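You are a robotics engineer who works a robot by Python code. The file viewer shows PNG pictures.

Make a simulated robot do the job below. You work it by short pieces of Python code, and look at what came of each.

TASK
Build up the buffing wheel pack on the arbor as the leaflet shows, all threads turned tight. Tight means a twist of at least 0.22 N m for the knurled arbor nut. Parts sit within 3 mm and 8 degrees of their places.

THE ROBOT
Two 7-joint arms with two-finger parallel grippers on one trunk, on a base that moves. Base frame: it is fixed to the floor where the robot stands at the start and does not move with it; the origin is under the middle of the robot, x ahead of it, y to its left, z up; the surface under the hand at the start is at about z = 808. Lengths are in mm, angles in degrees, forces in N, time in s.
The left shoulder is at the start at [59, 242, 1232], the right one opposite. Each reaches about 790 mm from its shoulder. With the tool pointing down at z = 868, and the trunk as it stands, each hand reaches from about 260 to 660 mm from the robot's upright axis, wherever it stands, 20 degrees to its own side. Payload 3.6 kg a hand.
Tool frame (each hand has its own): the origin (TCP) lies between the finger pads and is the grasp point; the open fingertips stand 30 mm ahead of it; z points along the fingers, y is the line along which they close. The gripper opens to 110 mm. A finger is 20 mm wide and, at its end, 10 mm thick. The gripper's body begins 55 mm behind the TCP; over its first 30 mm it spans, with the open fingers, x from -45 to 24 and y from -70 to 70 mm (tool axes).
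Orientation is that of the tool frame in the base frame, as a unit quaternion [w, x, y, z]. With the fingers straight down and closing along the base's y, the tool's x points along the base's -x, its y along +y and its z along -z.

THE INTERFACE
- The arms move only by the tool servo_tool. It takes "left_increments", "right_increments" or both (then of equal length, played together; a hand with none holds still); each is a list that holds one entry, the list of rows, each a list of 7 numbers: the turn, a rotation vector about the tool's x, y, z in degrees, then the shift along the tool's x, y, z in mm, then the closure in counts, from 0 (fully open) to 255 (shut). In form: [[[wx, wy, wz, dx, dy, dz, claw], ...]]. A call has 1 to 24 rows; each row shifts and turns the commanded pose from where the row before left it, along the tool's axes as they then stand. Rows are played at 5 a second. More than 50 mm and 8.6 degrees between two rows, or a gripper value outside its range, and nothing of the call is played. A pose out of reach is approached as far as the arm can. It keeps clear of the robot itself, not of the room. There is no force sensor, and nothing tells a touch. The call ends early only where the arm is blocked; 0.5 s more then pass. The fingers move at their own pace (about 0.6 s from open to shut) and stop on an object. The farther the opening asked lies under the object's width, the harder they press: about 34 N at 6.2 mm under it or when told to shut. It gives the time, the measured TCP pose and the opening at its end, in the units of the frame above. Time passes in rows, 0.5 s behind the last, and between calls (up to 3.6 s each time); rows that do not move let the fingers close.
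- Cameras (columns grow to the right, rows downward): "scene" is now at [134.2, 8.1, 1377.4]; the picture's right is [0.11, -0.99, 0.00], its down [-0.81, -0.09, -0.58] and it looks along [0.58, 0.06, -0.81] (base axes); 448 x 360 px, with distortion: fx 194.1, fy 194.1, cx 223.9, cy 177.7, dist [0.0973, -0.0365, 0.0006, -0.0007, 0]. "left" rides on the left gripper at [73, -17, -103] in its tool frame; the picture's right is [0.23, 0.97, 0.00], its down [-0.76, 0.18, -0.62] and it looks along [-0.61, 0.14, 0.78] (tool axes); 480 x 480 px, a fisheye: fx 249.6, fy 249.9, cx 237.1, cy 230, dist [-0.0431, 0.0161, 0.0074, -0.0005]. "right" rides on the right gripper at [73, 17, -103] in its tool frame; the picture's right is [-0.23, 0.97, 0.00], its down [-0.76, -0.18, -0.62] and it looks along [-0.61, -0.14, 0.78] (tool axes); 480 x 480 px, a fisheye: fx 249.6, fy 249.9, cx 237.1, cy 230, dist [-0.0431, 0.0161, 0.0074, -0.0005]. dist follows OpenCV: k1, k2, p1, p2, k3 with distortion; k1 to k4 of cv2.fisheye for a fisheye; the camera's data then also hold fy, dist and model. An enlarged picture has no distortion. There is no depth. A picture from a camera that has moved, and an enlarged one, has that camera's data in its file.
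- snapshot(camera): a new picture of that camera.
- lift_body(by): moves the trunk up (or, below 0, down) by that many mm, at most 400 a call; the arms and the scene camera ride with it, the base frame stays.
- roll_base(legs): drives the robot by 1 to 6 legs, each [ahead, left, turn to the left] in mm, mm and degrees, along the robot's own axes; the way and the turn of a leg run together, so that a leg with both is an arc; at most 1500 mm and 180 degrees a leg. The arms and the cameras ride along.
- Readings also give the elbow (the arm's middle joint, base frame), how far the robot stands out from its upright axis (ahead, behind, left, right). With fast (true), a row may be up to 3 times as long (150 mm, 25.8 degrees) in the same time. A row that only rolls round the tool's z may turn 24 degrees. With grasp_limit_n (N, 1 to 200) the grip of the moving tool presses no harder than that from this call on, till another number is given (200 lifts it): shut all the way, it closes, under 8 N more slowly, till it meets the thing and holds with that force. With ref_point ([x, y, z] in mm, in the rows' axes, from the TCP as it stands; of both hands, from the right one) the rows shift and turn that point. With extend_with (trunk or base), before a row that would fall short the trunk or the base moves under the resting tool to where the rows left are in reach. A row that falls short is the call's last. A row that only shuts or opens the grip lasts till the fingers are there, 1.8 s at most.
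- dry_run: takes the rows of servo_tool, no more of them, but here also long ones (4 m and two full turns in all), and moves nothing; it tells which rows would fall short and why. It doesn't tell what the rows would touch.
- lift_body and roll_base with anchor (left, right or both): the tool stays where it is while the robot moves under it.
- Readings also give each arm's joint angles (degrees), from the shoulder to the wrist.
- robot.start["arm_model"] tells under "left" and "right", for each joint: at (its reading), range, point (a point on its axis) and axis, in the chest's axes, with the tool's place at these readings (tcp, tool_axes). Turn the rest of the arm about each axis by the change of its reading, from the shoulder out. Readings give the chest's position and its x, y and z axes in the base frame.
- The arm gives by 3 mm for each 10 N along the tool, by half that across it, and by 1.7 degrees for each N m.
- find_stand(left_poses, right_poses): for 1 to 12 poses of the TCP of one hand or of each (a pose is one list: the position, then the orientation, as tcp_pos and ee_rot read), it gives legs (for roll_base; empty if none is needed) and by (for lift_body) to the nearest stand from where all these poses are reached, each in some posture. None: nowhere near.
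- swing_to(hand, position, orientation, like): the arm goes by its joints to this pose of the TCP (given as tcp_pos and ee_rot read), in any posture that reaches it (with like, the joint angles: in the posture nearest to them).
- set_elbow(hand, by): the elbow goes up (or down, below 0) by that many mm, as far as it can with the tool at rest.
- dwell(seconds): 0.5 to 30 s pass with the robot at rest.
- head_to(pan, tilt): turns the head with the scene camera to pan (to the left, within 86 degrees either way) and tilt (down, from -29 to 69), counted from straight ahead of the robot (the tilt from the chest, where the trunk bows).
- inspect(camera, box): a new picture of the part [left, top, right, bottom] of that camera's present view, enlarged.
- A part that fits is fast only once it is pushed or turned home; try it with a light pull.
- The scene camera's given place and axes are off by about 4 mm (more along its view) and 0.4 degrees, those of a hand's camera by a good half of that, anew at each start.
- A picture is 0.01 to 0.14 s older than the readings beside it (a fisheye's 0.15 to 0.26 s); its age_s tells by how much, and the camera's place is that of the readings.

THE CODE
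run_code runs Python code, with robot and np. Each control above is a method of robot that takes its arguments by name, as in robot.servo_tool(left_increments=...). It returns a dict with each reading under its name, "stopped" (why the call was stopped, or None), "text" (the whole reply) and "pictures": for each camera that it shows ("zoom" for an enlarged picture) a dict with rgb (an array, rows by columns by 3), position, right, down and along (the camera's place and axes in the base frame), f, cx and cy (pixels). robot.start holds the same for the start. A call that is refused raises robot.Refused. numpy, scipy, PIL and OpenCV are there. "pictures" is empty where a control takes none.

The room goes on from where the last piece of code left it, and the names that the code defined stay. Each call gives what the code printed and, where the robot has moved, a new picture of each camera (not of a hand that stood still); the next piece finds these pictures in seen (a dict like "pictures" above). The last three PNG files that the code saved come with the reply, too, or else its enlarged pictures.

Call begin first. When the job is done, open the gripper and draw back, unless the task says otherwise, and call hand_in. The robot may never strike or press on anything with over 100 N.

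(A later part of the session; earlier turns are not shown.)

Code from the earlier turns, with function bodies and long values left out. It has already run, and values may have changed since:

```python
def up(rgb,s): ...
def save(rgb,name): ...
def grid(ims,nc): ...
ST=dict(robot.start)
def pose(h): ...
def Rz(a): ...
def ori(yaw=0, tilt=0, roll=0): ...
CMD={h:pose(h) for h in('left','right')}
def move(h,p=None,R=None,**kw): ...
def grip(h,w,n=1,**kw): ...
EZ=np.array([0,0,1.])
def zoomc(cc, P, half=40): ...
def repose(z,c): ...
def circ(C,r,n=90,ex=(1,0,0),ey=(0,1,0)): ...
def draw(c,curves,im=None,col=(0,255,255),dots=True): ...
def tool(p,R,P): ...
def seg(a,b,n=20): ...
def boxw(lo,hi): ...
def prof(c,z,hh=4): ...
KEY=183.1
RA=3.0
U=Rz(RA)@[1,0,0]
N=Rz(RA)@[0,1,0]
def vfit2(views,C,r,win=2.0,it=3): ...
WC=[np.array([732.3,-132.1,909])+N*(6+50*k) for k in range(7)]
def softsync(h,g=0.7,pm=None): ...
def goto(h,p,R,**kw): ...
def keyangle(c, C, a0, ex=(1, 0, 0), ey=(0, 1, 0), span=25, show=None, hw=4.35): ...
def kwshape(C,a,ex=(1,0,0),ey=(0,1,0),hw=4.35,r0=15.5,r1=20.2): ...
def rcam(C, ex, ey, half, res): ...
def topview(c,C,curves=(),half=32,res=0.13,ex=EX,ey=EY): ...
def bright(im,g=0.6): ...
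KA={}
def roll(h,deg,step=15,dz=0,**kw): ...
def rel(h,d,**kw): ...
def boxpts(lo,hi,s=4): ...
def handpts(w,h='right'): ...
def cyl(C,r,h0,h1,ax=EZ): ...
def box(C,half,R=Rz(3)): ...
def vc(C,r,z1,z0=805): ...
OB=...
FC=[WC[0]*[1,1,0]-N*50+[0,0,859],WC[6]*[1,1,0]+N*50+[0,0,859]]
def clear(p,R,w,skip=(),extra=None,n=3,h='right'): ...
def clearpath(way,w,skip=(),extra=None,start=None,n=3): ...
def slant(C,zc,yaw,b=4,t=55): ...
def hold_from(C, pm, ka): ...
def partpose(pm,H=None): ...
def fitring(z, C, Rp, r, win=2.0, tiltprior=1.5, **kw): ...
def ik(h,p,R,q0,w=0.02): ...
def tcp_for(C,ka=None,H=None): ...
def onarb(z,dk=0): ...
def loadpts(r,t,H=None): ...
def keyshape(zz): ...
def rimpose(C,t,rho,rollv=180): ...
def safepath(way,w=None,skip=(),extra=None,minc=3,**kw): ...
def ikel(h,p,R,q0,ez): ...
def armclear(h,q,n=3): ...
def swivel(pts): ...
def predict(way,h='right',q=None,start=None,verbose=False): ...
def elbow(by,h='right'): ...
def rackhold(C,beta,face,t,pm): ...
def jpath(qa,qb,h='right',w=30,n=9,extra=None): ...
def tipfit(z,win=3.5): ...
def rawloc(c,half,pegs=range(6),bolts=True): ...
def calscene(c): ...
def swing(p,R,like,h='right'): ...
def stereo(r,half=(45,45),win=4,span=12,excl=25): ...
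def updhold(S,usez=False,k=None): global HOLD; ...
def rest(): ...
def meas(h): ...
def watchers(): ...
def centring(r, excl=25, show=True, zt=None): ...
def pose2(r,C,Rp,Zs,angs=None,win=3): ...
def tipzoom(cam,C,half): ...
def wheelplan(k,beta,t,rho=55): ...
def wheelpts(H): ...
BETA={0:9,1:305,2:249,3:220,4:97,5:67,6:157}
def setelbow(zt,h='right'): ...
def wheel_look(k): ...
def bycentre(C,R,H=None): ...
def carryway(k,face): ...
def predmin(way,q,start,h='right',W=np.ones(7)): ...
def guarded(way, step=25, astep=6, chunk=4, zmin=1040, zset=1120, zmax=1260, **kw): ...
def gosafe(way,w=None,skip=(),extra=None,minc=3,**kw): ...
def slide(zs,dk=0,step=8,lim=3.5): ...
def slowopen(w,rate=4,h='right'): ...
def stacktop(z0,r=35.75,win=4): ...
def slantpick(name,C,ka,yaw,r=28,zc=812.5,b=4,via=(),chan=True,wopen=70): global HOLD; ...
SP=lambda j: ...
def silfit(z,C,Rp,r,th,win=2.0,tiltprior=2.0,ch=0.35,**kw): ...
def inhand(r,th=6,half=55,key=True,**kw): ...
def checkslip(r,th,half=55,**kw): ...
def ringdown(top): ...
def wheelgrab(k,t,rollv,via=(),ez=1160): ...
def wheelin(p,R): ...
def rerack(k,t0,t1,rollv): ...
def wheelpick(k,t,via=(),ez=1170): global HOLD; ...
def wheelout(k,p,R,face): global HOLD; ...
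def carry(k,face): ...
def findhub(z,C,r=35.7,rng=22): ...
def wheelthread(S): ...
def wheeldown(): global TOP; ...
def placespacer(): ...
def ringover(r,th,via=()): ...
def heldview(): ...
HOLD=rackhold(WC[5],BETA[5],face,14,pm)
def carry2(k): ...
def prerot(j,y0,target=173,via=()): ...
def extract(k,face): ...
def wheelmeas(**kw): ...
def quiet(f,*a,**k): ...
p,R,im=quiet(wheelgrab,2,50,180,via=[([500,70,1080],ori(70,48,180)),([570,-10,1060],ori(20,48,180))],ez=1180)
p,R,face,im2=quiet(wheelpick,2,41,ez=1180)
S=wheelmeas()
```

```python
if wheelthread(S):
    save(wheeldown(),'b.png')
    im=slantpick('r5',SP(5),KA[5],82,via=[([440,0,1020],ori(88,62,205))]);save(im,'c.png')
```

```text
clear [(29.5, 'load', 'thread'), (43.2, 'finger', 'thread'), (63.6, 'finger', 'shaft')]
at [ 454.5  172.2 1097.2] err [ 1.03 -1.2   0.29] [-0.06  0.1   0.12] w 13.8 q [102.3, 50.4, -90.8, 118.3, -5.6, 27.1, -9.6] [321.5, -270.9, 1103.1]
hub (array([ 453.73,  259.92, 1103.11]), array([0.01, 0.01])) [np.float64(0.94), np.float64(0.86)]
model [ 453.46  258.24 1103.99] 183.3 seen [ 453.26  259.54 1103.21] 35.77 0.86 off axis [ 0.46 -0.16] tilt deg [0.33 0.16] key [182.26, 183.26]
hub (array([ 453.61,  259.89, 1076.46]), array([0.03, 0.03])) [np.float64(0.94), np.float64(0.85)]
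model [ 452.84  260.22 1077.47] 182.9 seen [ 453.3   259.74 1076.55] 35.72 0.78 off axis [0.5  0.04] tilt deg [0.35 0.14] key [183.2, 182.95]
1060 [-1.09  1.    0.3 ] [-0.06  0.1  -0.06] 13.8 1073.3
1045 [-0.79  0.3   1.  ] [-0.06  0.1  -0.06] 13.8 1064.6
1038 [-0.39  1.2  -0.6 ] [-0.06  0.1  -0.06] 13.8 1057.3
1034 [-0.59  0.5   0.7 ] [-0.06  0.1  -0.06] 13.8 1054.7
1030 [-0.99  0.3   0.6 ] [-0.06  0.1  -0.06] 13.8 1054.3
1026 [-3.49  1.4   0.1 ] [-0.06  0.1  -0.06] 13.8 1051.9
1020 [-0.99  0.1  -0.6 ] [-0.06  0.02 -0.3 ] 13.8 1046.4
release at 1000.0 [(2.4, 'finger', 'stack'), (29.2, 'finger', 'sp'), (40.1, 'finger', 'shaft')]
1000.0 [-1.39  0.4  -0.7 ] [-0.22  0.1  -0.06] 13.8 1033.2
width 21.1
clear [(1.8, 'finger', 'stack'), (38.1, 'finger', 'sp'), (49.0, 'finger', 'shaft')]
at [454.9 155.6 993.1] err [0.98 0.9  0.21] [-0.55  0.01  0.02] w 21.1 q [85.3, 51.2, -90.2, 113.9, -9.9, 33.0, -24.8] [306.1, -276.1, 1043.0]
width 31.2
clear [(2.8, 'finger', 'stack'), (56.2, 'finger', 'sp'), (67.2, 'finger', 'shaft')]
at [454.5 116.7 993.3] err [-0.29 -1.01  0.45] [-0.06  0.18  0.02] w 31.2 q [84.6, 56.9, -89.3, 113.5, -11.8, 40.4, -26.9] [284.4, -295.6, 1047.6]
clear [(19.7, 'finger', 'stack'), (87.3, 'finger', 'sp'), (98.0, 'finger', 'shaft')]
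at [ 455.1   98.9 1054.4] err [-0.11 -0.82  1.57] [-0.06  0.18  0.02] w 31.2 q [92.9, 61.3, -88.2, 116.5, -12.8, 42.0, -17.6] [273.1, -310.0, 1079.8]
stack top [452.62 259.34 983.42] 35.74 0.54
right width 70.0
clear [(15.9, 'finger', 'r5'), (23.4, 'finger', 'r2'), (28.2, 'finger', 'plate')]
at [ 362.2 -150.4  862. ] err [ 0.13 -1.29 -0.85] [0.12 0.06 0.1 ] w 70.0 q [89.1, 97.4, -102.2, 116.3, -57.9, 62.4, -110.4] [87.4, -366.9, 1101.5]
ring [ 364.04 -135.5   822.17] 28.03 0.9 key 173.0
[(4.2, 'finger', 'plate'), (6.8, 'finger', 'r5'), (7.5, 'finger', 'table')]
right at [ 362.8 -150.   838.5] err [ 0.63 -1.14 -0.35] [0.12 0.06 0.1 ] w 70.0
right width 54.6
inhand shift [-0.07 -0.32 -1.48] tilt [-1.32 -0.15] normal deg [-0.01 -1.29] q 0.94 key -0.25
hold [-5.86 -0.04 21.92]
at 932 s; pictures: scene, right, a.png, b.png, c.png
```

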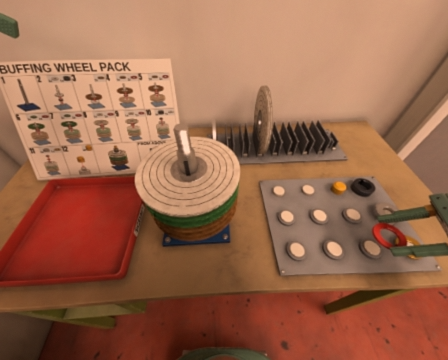

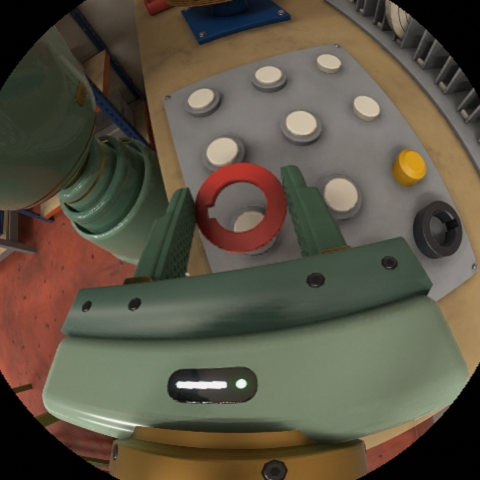

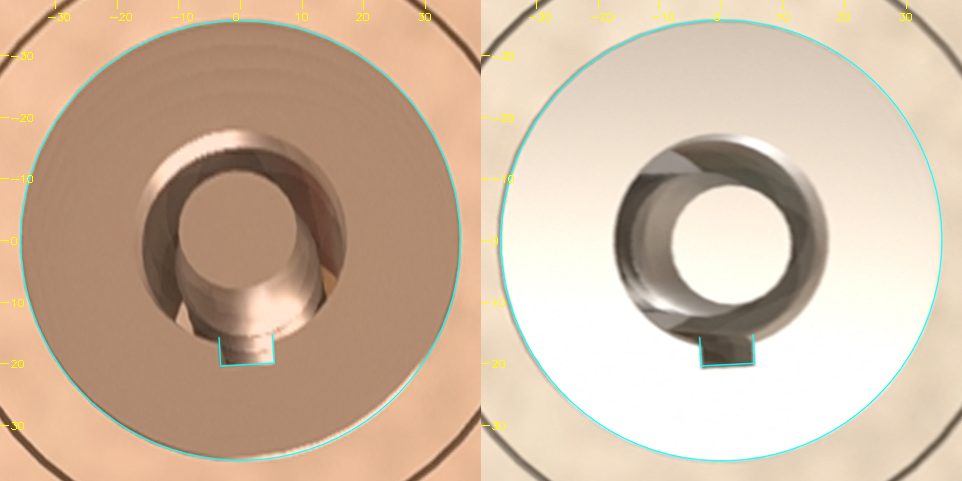

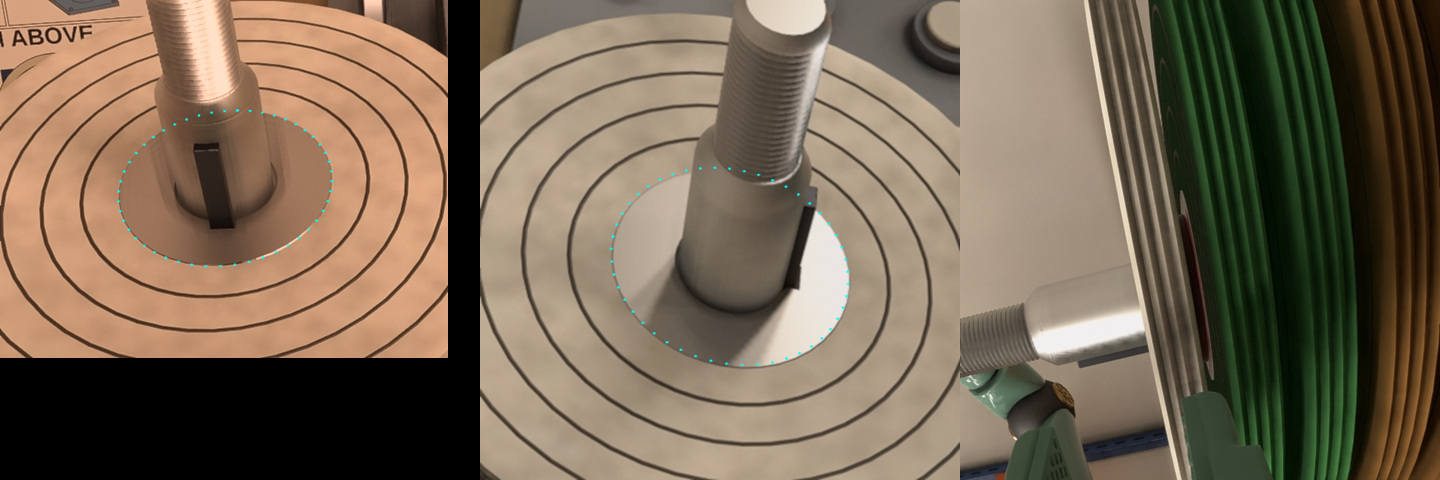

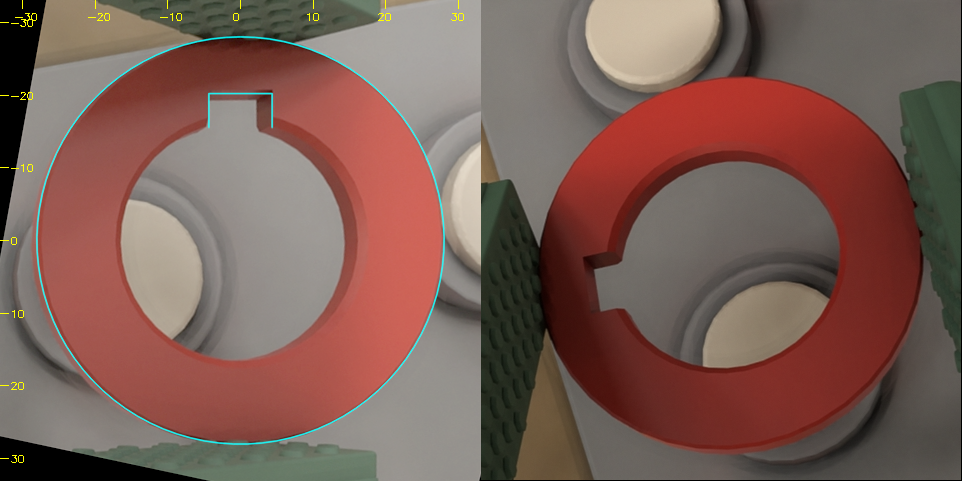

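```python
placespacer()
p,R,im=quiet(wheelgrab,4,49,180,via=[([520,100,1090],ori(70,48,180)),([575,60,1070],ori(20,48,180))],ez=1195)
pm=quiet(wheelin,p,R);quiet(rerack,4,49,23,180)
p,R,im2=quiet(wheelgrab,4,49,180,ez=1195)
pm=quiet(wheelin,p,R);quiet(rerack,4,49,23,180)
p,R=rimpose(WC[4],44,55,180);pre=p-R[:,2]*88
gosafe([(pre,R)]);cl=clearpath([(pre,R@Rz(-90)),(pre,R@Rz(-179))],32);print(cl);assert cl[0][0]>10
roll('right',-180)
p,R,face,im3=quiet(wheelpick,4,43,ez=1190);print(BETA,face);save(grid([im,im2,im3],3),'c.png')
```

```text
clear [(16.5, 'load', 'thread'), (20.8, 'finger', 'thread'), (59.5, 'finger', 'r5')]
at [ 452.2  244.6 1119.2] err [-1.06 -1.85  0.79] [ 0.18 -0.4  -0.03] w 54.6 q [119.3, 28.6, -85.1, 105.8, -74.7, 56.9, -33.0] [373.0, -175.1, 1190.6]
goto [ 453.26  246.45 1112.41] bias [ 0.52 -0.55  1.31] [ 0.04 -0.34 -0.  ]
tip [ 451.72  261.   1078.  ] 0.83 part [ 451.92  261.05 1078.28] off [0.21 0.05]
1050 [-0.46 -0.55 -1.11] [ 0.13  0.14 -0.05] 54.6 1165.9
1036 [-0.66 -0.65 -1.01] [ 0.13  0.14 -0.05] 54.6 1162.3
1030 [-1.06 -0.45 -1.31] [0.24 0.18 0.06] 54.6 1159.6
1026 [-0.86  0.35 -0.01] [0.24 0.18 0.06] 54.6 1160.4
1022 [ 0.14 -0.55 -1.41] [0.24 0.18 0.06] 54.6 1157.4
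1017 [ 1.34 -0.45 -0.31] [ 0.24  0.25 -0.08] 54.6 1155.0
1010 [-0.86 -0.85 -0.61] [ 0.24  0.25 -0.08] 54.6 1145.5
release at 994.3261124829359 [(1.1, 'finger', 'stack'), (15.6, 'finger', 'key'), (18.6, 'finger', 'shaft')]
1000.3 [ 0.24 -0.15 -2.14] [ 0.31  0.18 -0.12] 54.6 1141.9
994.3 [-0.76 -0.05  0.06] [ 0.31  0.33 -0.05] 54.6 1140.8
right width 69.6
clear [(8.3, 'finger', 'stack'), (15.0, 'finger', 'key'), (18.5, 'finger', 'shaft')]
at [ 456.6  168.9 1088.4] err [ 0.44 -2.38  0.86] [-0.1  -0.14 -0.08] w 69.6 q [115.0, 42.0, -86.2, 112.6, -72.8, 59.1, -42.8] [343.3, -238.9, 1163.9]
clear [(24.8, 'finger', 'w4'), (77.3, 'body', 'stack'), (108.1, 'body', 'w4')]
at [ 601.    67.  1032.9] err [-0.51 -0.33 -0.55] [ 0.07  0.06 -0.13] w 31.9 q [125.1, 33.9, -107.2, 110.0, -140.9, 80.5, 58.8] [353.9, -200.0, 1209.9]
[(43.6, 'finger', 'w4'), (75.6, 'body', 'stack'), (83.7, 'cam', 'stack')]
{0: 43, 1: 224, 2: 222, 3: 220, 4: 45, 5: 48, 6: 205} -1
at 996 s; pictures: scene, right, a.png, b.png, c.png
```

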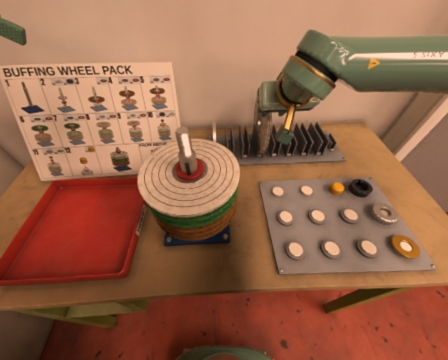

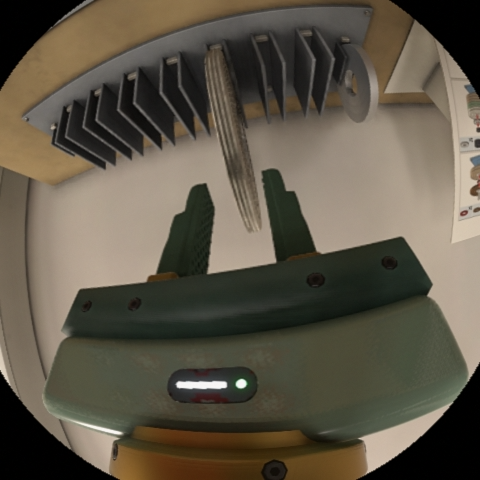

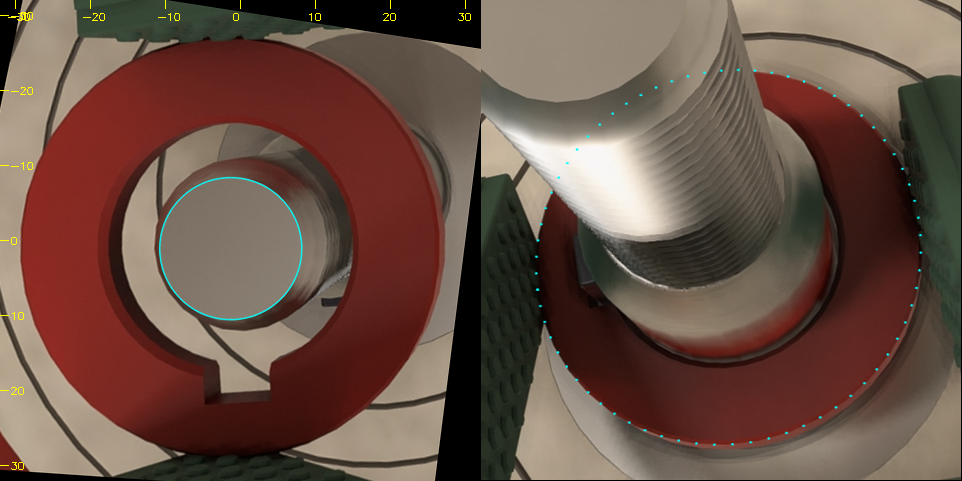

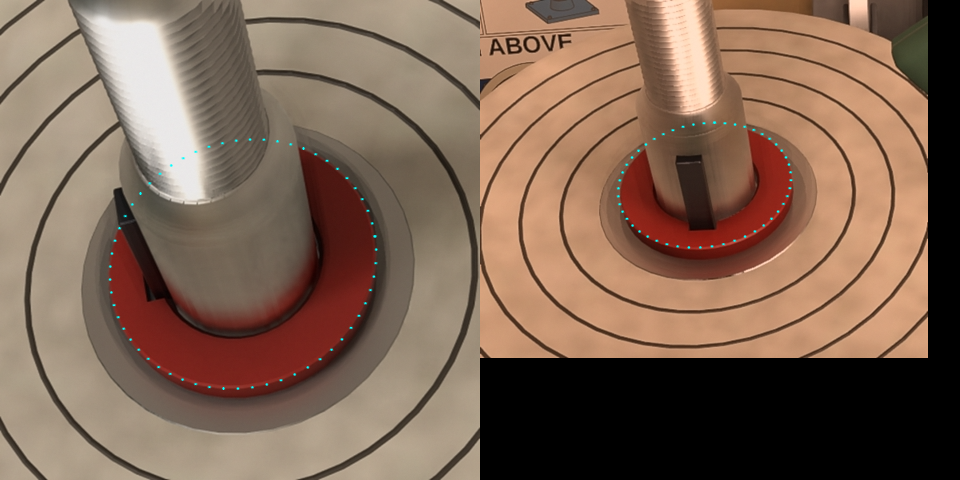

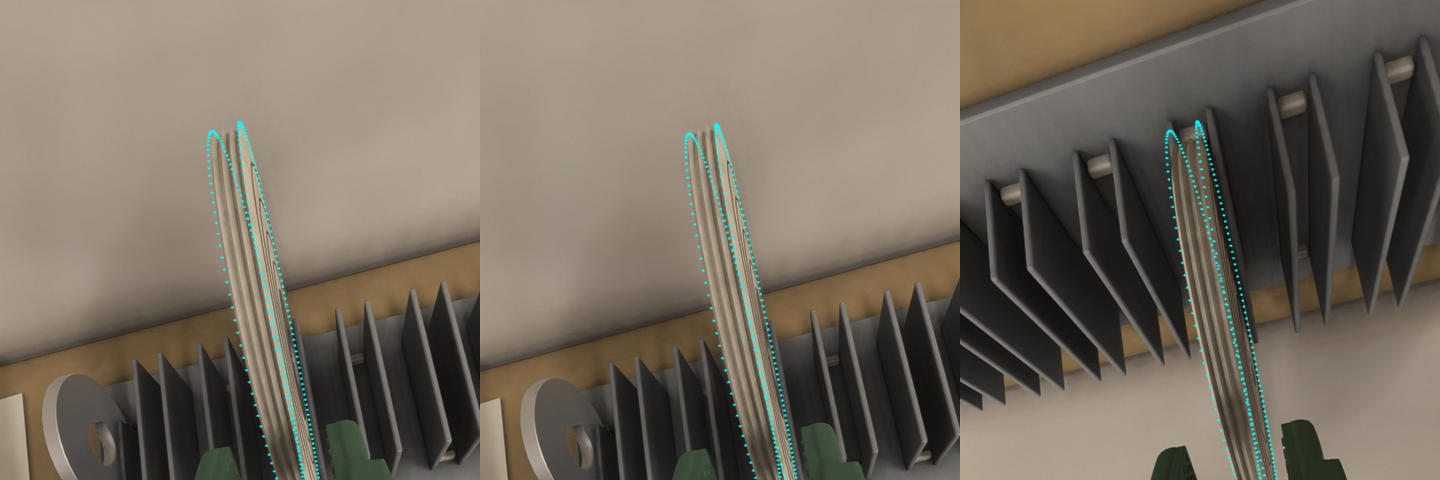

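```python
quiet(wheelout,4,p,R,face);quiet(extract,4,face);carry2(4)
S=wheelmeas();save(grid(S['ims'],2),'b.png');print(S['good'],S['pm'][1].T@(S['C']-S['pm'][0]),HOLD[0])
```

```text
clear [(19.6, 'load', 'thread'), (61.4, 'finger', 'thread'), (61.4, 'load', 'shaft')]
elbow None [101.3, 48.1, -58.4, 99.3, -81.9, 72.6, 12.6] [322.3, -270.1, 1123.4] [(256.4, 'upper', 'wash')]
elbow None [104.0, 52.9, -78.4, 108.4, -40.8, 44.5, 10.5] [305.3, -284.0, 1126.2] [(211.7, 'wr', 'stack')]
elbow None [105.6, 52.7, -90.8, 115.8, -10.3, 32.0, -6.3] [308.8, -282.7, 1127.6] [(155.8, 'wr', 'stack')]
at [ 455.8  159.1 1118.1] err [-0.07 -1.38 -1.43] [ 0.5  -0.16  0.13] w 13.7 q [101.7, 52.1, -88.7, 117.3, -7.8, 30.1, -7.3] [311.0, -280.6, 1113.4]
goto [ 455.87  175.48 1107.53] bias [-1.22 -0.67 -0.04] [ 0.39 -0.26  0.24]
hub (array([ 450.2 ,  263.91, 1114.18]), array([0.1, 0.1])) [np.float64(0.93), np.float64(0.86)]
model [ 453.4   259.49 1115.48] 183.0 seen [ 449.89  263.64 1114.33] 35.73 0.77 off axis [-2.91  3.94] tilt deg [0.43 0.01] key [181.46, 180.46]
True [-5.18 -5.81 88.48] [-1.72 -7.   84.29]
at 1027 s; pictures: scene, right, b.png
```

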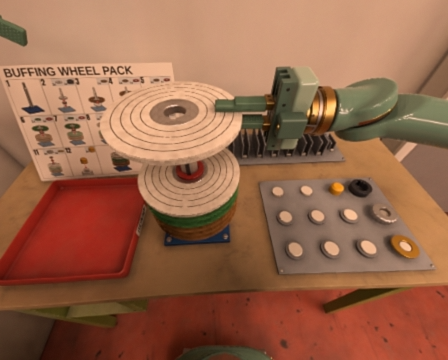

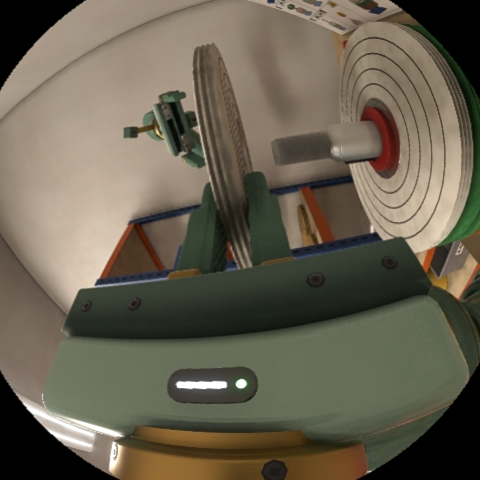

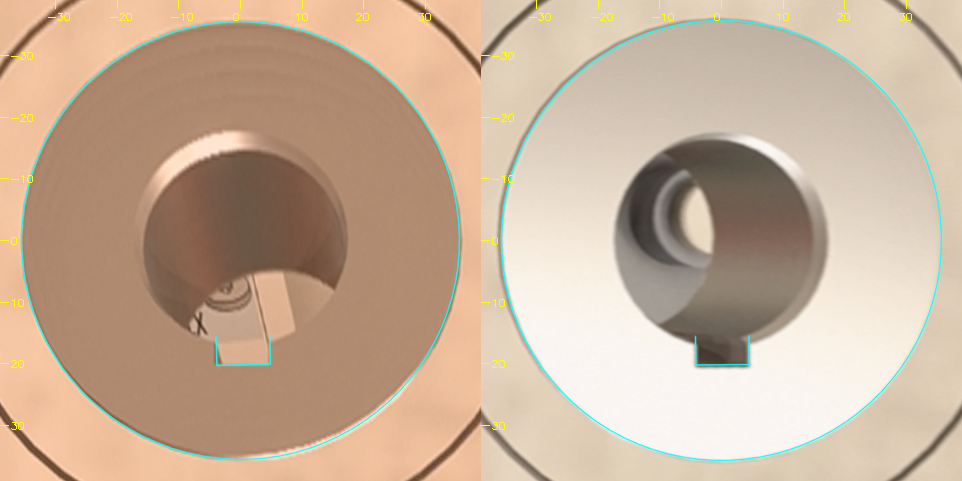

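```python
if wheelthread(S):
    save(wheeldown(),'b.png')
    p,R=rimpose(FC[1],40,27);pre=p-R[:,2]*42
    print(clear(p,R,30,n=5),ikel('right',p,R,[115,10,-105,70,-130,85,45],1170))
```

```text
clear [(29.5, 'load', 'thread'), (43.9, 'finger', 'thread'), (64.1, 'load', 'leaflet')]
at [ 462.1  171.3 1096.5] err [-0.76 -0.37 -0.04] [-0.07  0.15 -0.01] w 13.7 q [98.6, 48.9, -88.9, 113.7, -9.6, 32.8, -10.1] [324.7, -269.6, 1100.7]
hub (array([ 453.16,  259.5 , 1103.4 ]), array([0.03, 0.03])) [np.float64(0.94), np.float64(0.86)]
model [ 451.89  258.84 1104.3 ] 183.0 seen [ 452.92  259.25 1103.47] 35.65 0.79 off axis [ 0.12 -0.45] tilt deg [ 0.29 -0.03] key [183.5, 183.75]
hub (array([ 453.52,  259.82, 1077.04]), array([0.01, 0.01])) [np.float64(0.94), np.float64(0.84)]
model [ 453.23  260.4  1077.38] 183.2 seen [ 453.42  259.76 1077.16] 35.83 0.69 off axis [0.62 0.06] tilt deg [ 0.52 -0.32] key [182.69, 181.94]
1060 [ 1.09 -1.36  1.06] [0.25 0.08 0.02] 13.7 1072.0
1045 [ 0.99  1.24 -0.14] [0.01 0.15 0.1 ] 13.7 1064.2
1038 [0.89 0.34 0.46] [-0.07 -0.01  0.1 ] 13.7 1057.6
1034 [-0.41 -0.46 -0.54] [ 0.01  0.15 -0.06] 13.7 1056.7
1030 [ 1.29 -0.06  0.16] [ 0.01  0.15 -0.06] 13.7 1053.0
1026 [-0.31 -1.06  1.06] [ 0.01  0.15 -0.06] 13.7 1051.3
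1020 [ 0.89  0.14 -0.54] [0.01 0.07 0.02] 13.7 1047.0
release at 1020.0 [(2.0, 'finger', 'stack'), (30.2, 'finger', 'sp'), (41.0, 'finger', 'shaft')]
1020.0 [ 0.89  0.14 -0.54] [0.01 0.07 0.02] 13.7 1047.0
width 21.2
clear [(1.4, 'finger', 'stack'), (38.5, 'finger', 'sp'), (49.4, 'finger', 'shaft')]
at [ 462.1  157.2 1011.1] err [-1.15  2.01 -1.35] [-0.47 -0.03 -0.22] w 21.0 q [85.6, 49.7, -88.1, 110.7, -13.9, 37.4, -21.2] [311.1, -272.5, 1050.2]
width 31.3
clear [(2.3, 'finger', 'stack'), (56.1, 'finger', 'sp'), (67.1, 'finger', 'shaft')]
at [ 465.4  119.1 1012.1] err [-0.14  0.84 -0.15] [-0.15 -0.02 -0.06] w 31.3 q [86.1, 54.9, -88.6, 109.9, -14.0, 44.7, -25.0] [287.9, -292.5, 1057.1]
clear [(19.2, 'finger', 'stack'), (87.1, 'finger', 'sp'), (97.8, 'finger', 'shaft')]
at [ 467.1   99.8 1073.1] err [ 0.45 -0.49  0.95] [-0.15 -0.1  -0.14] w 31.3 q [93.7, 58.7, -87.2, 111.9, -14.8, 46.9, -16.6] [285.4, -304.1, 1087.9]
stack top [ 452.46  259.19 1003.53] 35.71 0.67
[(-9.1, 'wrist', 'stack'), (10.0, 'finger', 'f1'), (15.0, 'finger', 's6'), (21.4, 'body', 'leaflet'), (30.7, 'wrist', 'thread')] (array([ 116.04,   -5.73, -127.82,   66.42, -119.79,   55.63,   69.64]), np.float64(2.979899429555508e-12))
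at 1043 s; pictures: scene, right, a.png, b.png
```

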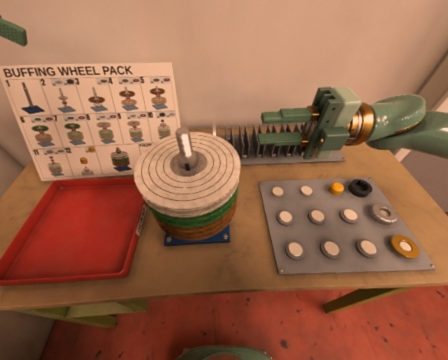

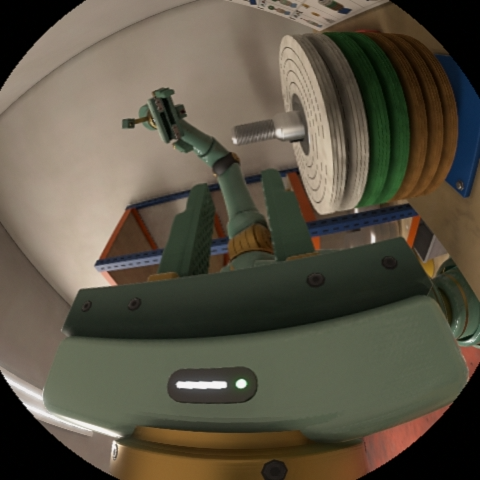

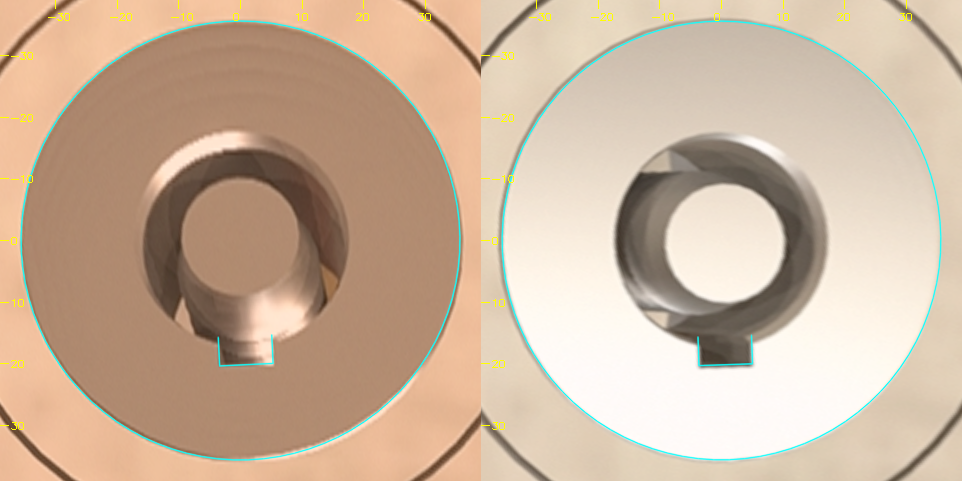

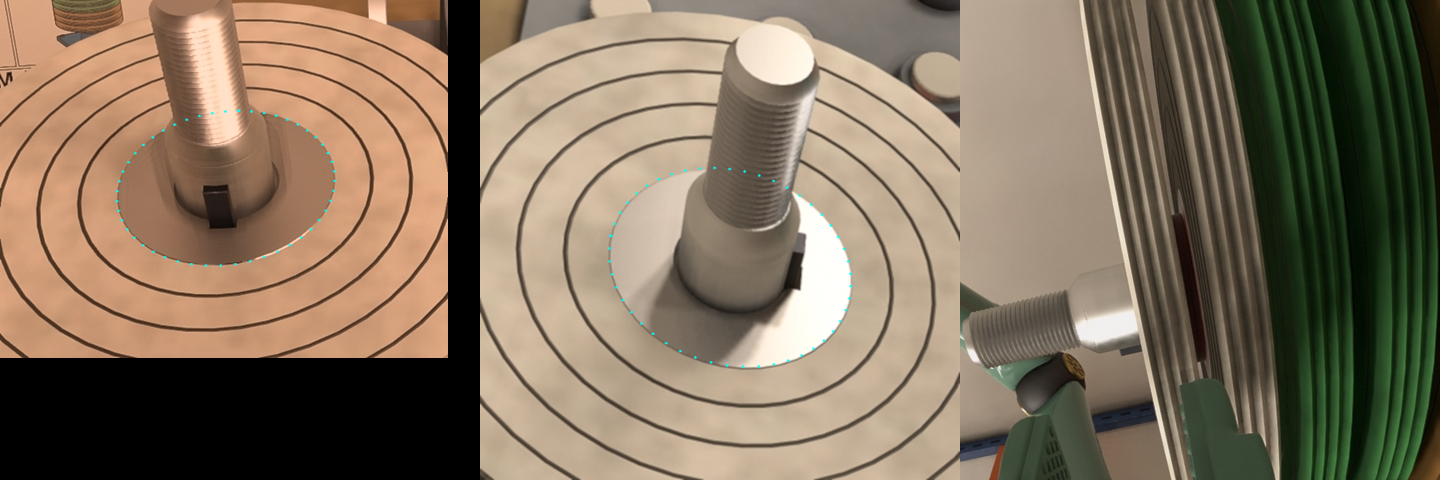

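```python
for t in(20,24,27,30,33):
    p,R=rimpose(FC[1],t,27);o=[]
    for P in(p,p-R[:,2]*42,p+[0,0,40]):
        q,e=ikel('right',P,R,[115,5,-105,60,-120,85,35],1160);o.append((q[[1,3,4]].round(0),round(e,1),armclear('right',q,1)[0]))
    print(t,clear(p,R,30,skip=('f1',),n=3),o)
```

```text
20 [(19.1, 'finger', 's6'), (21.4, 'body', 'leaflet'), (33.5, 'wrist', 'leaflet')] [(array([-20.,  28., -61.]), np.float64(0.8), (37.8, 'wr', 'leaflet')), (array([-11.,  40., -98.]), np.float64(0.0), (39.4, 'wr', 'leaflet')), (array([-20.,  27., -60.]), np.float64(0.0), (39.5, 'wr', 'leaflet'))]
24 [(18.2, 'finger', 's6'), (21.4, 'body', 'leaflet'), (33.5, 'wrist', 'leaflet')] [(array([-15.,  40., -74.]), np.float64(0.0), (37.3, 'wr', 'leaflet')), (array([  -6.,   51., -110.]), np.float64(0.0), (38.3, 'wr', 'leaflet')), (array([-10.,  41., -99.]), np.float64(0.0), (38.6, 'wr', 'leaflet'))]
27 [(17.5, 'finger', 's6'), (21.4, 'body', 'leaflet'), (30.0, 'wrist', 'stack')] [(array([-11.,  47., -91.]), np.float64(0.0), (33.8, 'wr', 'stack')), (array([  -3.,   57., -116.]), np.float64(0.0), (37.7, 'wr', 'leaflet')), (array([  -7.,   48., -108.]), np.float64(0.0), (37.9, 'wr', 'leaflet'))]
30 [(16.9, 'finger', 's6'), (20.1, 'wrist', 'stack'), (21.4, 'body', 'leaflet')] [(array([  -8.,   53., -101.]), np.float64(0.0), (23.4, 'wr', 'stack')), (array([  -1.,   63., -121.]), np.float64(0.0), (28.0, 'wr', 'stack')), (array([  -5.,   54., -114.]), np.float64(0.0), (37.5, 'wr', 'leaflet'))]
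33 [(9.0, 'wrist', 'stack'), (16.2, 'finger', 's6'), (21.4, 'body', 'leaflet')] [(array([  -7.,   58., -109.]), np.float64(0.0), (12.8, 'wr', 'stack')), (array([   0.,   68., -126.]), np.float64(0.0), (16.8, 'wr', 'stack')), (array([  -3.,   59., -120.]), np.float64(0.0), (35.1, 'wr', 'stack'))]
at 1043 s; pictures: none, as the robot has not moved
```

```python
p,R=rimpose(FC[1],26,27);pre=p-R[:,2]*42
gosafe([([520,80,1110],ori(75,55,205)),([640,150,1060],ori(20,30,180)),(pre+[-5,-5,50],R),(pre,R)],zmin=1140,zset=1180,chunk=3)
print(armclear('right',ST['right_joint angles']))
goto('right',pre,R)
c,pm=meas('right');z=zoomc(c,FC[1],75)
cur=[circ(FC[1]+N*s,50,60,U,EZ) for s in(-5,5)];save(up(draw(z,cur),1.4),'a.png')
print(predmin([(p,R)],ST['right_joint angles'],CMD['right']))
```

```text
clear [(21.4, 'body', 'leaflet'), (23.5, 'finger', 'f1'), (37.5, 'body', 'stack')]
elbow None [125.5, 54.4, -119.3, 109.6, -2.8, 48.7, -36.9] [290.8, -289.3, 1178.6] [(175.6, 'wr', 'stack')]
at [670.3 222.9 949.4] err [-0.03  1.76  1.42] [-0.08 -0.13 -0.08] w 31.3 q [120.5, -7.4, -125.1, 56.1, -94.0, 66.0, 41.1] [393.5, 13.6, 1191.3]
[(38.2, 'wr', 'leaflet'), (43.5, 'wr', 'stack'), (68.5, 'fore', 'leaflet')]
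goto [670.33 221.14 947.98] bias [-0.15  1.56  2.01] [ 0.02 -0.14  0.11]
(array([ 113.,  -11., -126.,   46.,  -94.,   64.,   37.]), 1153, 1153)
at 1056 s; pictures: scene, right, a.png
```

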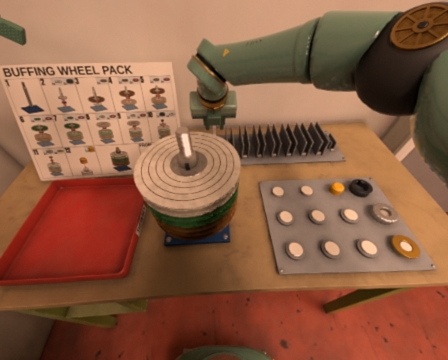

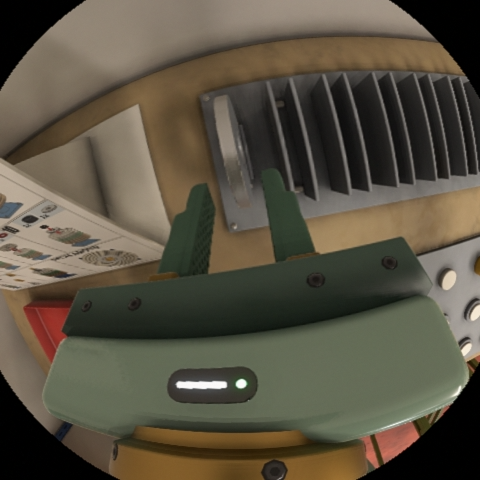

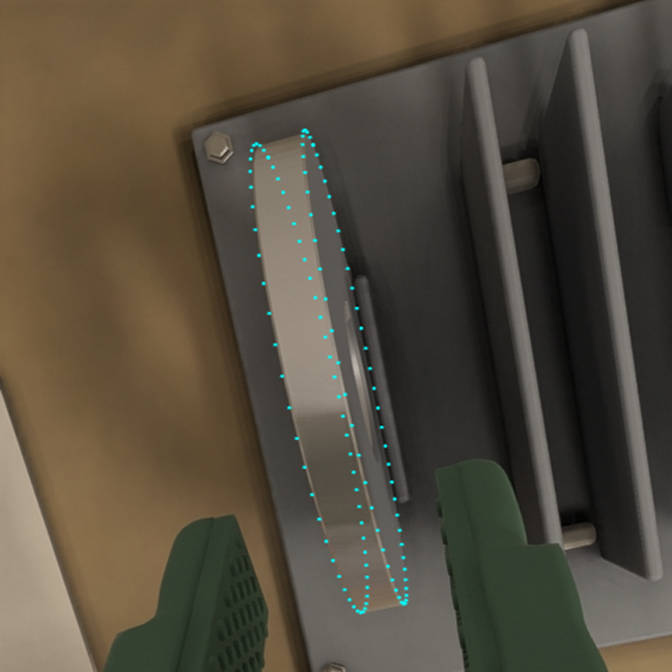

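```python
softsync('right',pm=pm)
gosafe([(p,R)],step=12,chunk=8,zmin=1100);grip('right',0);assert abs(ST['right_width']-9.7)<1.5
c,pm=meas('right');HOLD=rackhold(FC[1],-8,1,10,pm);del OB['f1'];ex=loadpts(50,10)
gosafe([(p+[0,0,14],R),(p+[-2,0,40],R)],step=7,chunk=8,zmin=1100)
Pp=ori(100,90,270)@HOLD[1];kaz=np.degrees(np.arctan2(Pp[1,0],Pp[0,0]));DK=kaz-KEY;print('keyway will be at',kaz)
pe,Re=onarb(1105,DK)
way=[bycentre([690,205,1010],ori(RA,28,180)),bycentre([650,150,1110],ori(15,40,185)),bycentre([600,140,1140],ori(55,52,207)),bycentre([520,190,1135],ori(88,75,252)),(pe+[0,-15,12],Re)]
gosafe(way,extra=ex,zmin=1090,zset=1130,chunk=4,step=20,astep=4);goto('right',pe,Re)
rest();S=stereo(50,(50,48),win=5,span=14);save(grid(S['ims'],2),'a.png')
```

```text
clear [(10.2, 'finger', 'f1'), (17.2, 'finger', 's6'), (21.4, 'body', 'leaflet')]
at [688.7 221.9 909.6] err [-0.02 -0.2  -0.63] [-0.08 -0.13 -0.08] w 31.3 q [113.5, -10.2, -126.0, 46.8, -94.2, 64.0, 37.5] [397.3, 24.9, 1157.5]
right width 9.9
clear [(21.3, 'body', 'leaflet'), (29.9, 'finger', 's6'), (33.5, 'wrist', 'leaflet')]
at [686.9 223.4 948.8] err [ 0.18  1.3  -1.43] [ 0.03 -0.01 -0.05] w 10.0 q [117.8, -9.6, -124.4, 47.8, -92.7, 67.9, 34.6] [395.1, 24.9, 1177.4]
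keyway will be at 44.15994900154915
clear [(21.2, 'load', 'fs1'), (23.5, 'body', 'leaflet'), (27.7, 'load', 'thread')]
elbow None [107.0, 43.3, -95.8, 107.8, -3.6, 41.4, -16.8] [343.6, -241.2, 1130.3] [(103.8, 'wr', 'stack')]
at [ 463.4  188.3 1113. ] err [ 0.14 -0.77  1.09] [-0.18  0.02 -0.26] w 10.0 q [107.0, 43.3, -95.8, 107.8, -3.6, 41.4, -16.8] [343.6, -241.2, 1130.3]
goto [ 463.26  204.07 1099.91] bias [-0.17  0.06  0.93] [-0.22  0.02 -0.28]
model [ 453.68  260.11 1103.1 ] 44.4 seen [ 453.72  261.45 1103.52] 49.95 0.67 key [np.float64(43.167046883147904), np.float64(43.667046883147904)]
at 1076 s; pictures: scene, right, a.png
```

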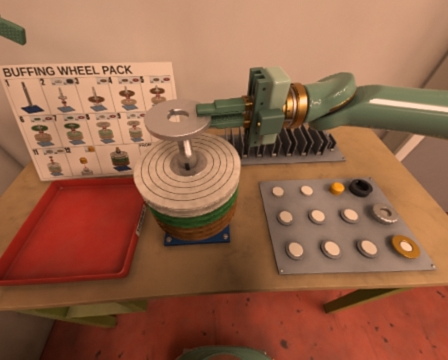

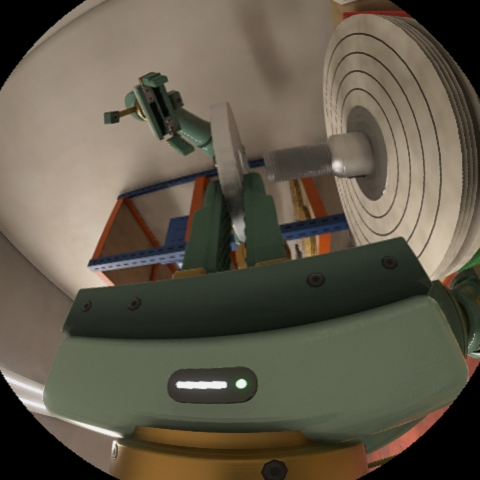

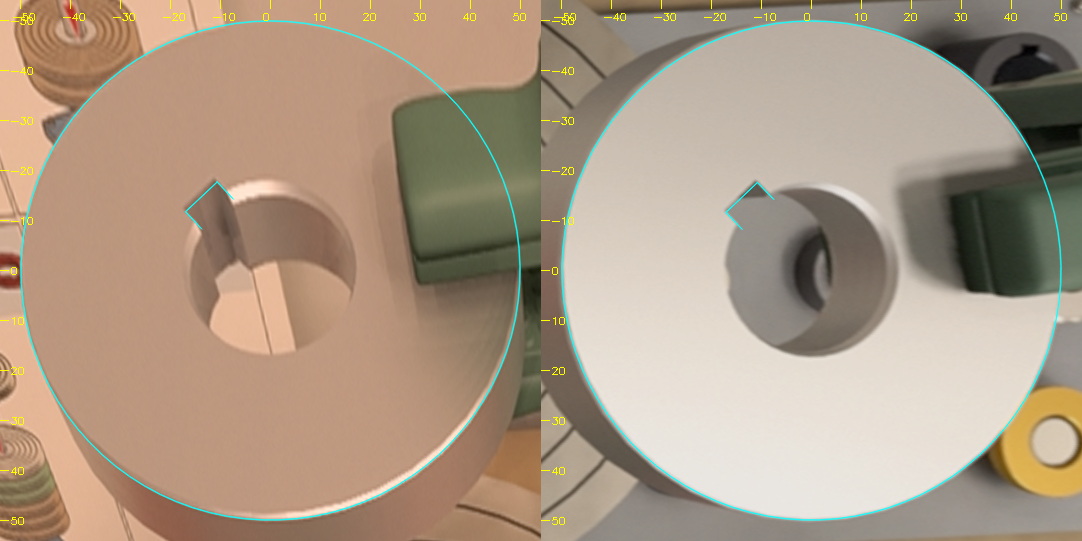

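```python
import inspect as _i
print(pose('right'))
print(S.keys() if isinstance(S,dict) else S)
print(DK, KEY, HOLD)
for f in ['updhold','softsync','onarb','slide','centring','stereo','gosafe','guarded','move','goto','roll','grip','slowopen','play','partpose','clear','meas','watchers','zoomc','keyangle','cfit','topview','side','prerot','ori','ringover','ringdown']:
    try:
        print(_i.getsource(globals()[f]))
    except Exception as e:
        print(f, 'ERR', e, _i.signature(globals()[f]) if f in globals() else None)
```

```text
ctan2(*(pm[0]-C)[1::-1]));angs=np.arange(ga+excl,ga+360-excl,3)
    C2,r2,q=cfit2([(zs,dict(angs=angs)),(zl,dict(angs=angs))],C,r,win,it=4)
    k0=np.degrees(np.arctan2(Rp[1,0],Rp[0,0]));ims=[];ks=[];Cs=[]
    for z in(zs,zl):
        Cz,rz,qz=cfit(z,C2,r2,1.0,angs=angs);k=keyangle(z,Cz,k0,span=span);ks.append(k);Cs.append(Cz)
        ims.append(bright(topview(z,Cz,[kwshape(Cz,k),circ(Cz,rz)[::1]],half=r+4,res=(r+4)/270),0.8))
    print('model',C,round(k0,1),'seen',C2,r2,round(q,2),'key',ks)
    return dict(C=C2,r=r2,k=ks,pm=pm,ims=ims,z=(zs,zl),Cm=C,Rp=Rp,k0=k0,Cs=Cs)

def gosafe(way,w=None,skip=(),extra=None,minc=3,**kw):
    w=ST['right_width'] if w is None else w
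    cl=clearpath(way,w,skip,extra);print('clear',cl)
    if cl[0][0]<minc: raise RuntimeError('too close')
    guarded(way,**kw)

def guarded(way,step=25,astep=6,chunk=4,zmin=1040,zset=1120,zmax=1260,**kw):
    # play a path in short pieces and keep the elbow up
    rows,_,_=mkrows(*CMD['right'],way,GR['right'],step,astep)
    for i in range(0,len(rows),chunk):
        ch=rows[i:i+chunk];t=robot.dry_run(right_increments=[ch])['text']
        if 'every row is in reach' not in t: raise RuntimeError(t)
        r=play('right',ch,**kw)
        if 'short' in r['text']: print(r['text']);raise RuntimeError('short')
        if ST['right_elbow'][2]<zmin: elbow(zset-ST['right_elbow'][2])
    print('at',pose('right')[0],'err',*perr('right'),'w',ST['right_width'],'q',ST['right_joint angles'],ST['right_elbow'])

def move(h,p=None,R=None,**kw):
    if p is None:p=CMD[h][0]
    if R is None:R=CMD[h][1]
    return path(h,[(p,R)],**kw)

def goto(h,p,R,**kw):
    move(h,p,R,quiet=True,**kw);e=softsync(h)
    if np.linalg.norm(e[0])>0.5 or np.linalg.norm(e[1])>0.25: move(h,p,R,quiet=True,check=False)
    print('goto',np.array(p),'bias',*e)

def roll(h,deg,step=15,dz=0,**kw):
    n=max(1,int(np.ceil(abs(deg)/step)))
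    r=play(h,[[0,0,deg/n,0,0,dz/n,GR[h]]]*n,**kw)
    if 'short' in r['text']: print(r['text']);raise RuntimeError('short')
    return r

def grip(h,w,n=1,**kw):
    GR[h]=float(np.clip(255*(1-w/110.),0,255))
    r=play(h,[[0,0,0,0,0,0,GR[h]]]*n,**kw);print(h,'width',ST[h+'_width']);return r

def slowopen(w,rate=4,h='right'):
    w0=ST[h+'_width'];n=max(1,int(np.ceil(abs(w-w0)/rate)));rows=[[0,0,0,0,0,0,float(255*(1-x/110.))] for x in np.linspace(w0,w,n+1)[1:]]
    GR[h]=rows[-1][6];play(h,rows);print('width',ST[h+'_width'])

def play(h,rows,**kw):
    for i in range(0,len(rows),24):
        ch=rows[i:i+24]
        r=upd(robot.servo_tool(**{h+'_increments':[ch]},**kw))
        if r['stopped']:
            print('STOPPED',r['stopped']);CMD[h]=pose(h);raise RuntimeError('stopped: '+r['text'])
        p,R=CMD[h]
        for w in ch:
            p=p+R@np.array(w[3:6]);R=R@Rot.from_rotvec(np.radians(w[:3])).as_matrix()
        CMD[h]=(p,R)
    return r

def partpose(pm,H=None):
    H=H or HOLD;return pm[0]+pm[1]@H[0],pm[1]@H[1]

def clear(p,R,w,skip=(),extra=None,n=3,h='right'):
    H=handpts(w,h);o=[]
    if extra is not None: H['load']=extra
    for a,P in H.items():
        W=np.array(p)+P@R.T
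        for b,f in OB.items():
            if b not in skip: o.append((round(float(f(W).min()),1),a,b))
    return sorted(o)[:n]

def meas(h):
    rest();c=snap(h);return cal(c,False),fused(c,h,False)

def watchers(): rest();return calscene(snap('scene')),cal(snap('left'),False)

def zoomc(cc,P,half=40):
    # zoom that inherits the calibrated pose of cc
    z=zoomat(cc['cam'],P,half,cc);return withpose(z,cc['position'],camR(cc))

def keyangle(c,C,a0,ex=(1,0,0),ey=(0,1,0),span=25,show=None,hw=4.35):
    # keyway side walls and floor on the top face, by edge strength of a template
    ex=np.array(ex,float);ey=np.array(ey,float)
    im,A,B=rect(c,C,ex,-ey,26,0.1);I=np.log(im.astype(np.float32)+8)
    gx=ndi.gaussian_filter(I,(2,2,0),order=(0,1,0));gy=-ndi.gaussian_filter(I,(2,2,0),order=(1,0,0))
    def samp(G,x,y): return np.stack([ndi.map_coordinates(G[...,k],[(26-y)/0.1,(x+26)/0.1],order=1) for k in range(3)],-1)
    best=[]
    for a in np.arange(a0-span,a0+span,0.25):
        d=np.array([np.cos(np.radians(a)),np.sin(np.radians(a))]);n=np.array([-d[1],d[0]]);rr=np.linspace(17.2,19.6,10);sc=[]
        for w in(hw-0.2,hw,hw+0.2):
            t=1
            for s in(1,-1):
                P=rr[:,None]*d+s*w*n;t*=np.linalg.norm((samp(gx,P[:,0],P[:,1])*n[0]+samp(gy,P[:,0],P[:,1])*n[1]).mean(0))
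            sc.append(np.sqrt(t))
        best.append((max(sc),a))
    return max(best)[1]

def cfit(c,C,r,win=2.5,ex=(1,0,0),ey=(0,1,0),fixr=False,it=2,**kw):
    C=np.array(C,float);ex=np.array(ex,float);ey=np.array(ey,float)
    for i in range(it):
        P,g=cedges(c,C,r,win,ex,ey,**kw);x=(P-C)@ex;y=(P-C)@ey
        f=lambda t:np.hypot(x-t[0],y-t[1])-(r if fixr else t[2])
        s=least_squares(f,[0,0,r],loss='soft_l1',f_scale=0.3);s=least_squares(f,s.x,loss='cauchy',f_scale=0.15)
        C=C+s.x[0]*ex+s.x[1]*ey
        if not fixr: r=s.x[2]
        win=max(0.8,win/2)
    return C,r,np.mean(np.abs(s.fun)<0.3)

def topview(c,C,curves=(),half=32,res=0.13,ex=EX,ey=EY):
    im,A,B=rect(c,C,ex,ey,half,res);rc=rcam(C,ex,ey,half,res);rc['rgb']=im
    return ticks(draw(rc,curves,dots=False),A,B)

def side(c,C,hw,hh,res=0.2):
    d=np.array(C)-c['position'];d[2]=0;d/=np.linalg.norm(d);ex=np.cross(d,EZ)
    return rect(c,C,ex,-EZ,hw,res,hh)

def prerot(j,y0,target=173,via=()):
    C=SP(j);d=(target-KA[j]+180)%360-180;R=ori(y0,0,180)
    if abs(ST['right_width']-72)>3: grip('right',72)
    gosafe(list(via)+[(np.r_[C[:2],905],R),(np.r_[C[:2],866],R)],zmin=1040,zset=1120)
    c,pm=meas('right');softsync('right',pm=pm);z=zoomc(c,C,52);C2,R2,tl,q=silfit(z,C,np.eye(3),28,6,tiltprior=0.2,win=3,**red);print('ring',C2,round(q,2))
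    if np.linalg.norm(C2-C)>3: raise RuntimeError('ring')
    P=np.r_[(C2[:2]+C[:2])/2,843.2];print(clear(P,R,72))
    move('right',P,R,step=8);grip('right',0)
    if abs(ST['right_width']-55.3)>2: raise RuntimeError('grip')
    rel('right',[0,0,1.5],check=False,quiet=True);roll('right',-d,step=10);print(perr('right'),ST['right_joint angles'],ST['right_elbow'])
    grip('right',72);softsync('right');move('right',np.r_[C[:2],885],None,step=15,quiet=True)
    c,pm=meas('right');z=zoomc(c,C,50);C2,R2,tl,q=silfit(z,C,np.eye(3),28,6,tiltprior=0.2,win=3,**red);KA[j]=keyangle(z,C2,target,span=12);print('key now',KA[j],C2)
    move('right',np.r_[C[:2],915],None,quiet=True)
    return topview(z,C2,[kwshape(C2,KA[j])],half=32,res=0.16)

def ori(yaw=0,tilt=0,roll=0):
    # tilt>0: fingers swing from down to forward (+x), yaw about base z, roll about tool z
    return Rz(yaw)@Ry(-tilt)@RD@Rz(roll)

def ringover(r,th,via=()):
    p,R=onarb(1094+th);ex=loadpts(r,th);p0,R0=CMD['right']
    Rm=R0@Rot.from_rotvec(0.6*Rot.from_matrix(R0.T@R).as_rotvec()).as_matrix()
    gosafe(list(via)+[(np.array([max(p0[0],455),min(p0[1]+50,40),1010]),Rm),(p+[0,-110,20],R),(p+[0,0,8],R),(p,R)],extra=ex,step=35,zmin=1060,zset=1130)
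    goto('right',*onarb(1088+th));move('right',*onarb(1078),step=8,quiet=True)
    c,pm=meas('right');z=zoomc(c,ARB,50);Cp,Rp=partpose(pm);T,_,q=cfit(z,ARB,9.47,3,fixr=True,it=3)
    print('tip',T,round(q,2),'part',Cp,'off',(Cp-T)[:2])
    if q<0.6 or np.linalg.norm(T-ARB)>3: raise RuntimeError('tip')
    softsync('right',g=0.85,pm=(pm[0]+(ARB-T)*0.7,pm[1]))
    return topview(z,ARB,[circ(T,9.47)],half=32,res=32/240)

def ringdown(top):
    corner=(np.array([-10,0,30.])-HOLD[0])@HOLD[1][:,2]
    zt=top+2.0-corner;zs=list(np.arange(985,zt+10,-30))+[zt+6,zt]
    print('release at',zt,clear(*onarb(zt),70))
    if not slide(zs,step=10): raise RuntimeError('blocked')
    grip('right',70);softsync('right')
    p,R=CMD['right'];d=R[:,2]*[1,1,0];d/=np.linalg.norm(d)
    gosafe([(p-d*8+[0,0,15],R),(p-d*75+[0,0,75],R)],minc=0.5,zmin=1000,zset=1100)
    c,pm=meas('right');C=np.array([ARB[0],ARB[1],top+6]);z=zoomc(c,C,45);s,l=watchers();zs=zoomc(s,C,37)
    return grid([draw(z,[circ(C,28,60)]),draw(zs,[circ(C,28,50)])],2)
at 1076 s; pictures: none, as the robot has not moved
```

```python
print(pose('right'))
print(DK, KEY, HOLD)
```

```text
(array([ 463.9,  203.8, 1097.5]), array([[ 0.98,  0.  , -0.18],
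       [ 0.18,  0.  ,  0.98],
       [ 0.  , -1.  ,  0.  ]]))
-138.94005099845083 183.1 [array([-0.63, -5.  , 56.61]), array([[ 0.83, -0.56,  0.  ],
       [ 0.  ,  0.  , -1.  ],
       [ 0.56,  0.83,  0.  ]])]
at 1076 s; pictures: none, as the robot has not moved
```

```python
updhold(S); softsync('right',pm=S['pm'])
print(HOLD)
goto('right',*onarb(1094,DK))
move('right',*onarb(1078,DK),step=8,quiet=True)
S=centring(49.9)
save(grid(S['ims'],2),'a.png') if False else None
import PIL.Image as _I
im=grid(S['ims'],2)
```

```text
[array([-0.35, -5.  , 57.92]), array([[ 0.84, -0.55,  0.  ],
       [ 0.  ,  0.  , -1.  ],
       [ 0.55,  0.84,  0.  ]])]
goto [ 464.19  202.92 1088.91] bias [-0.15 -0.11  1.29] [-0.09  0.   -0.21]
model [ 452.79  260.15 1078.16] 43.9 seen [ 453.18  259.43 1077.43] 50.01 0.8 off axis [ 0.38 -0.27] key [43.39, 44.39]
at 1079 s; pictures: scene, right, 2563_zoom.png, 2564_zoom.png
```

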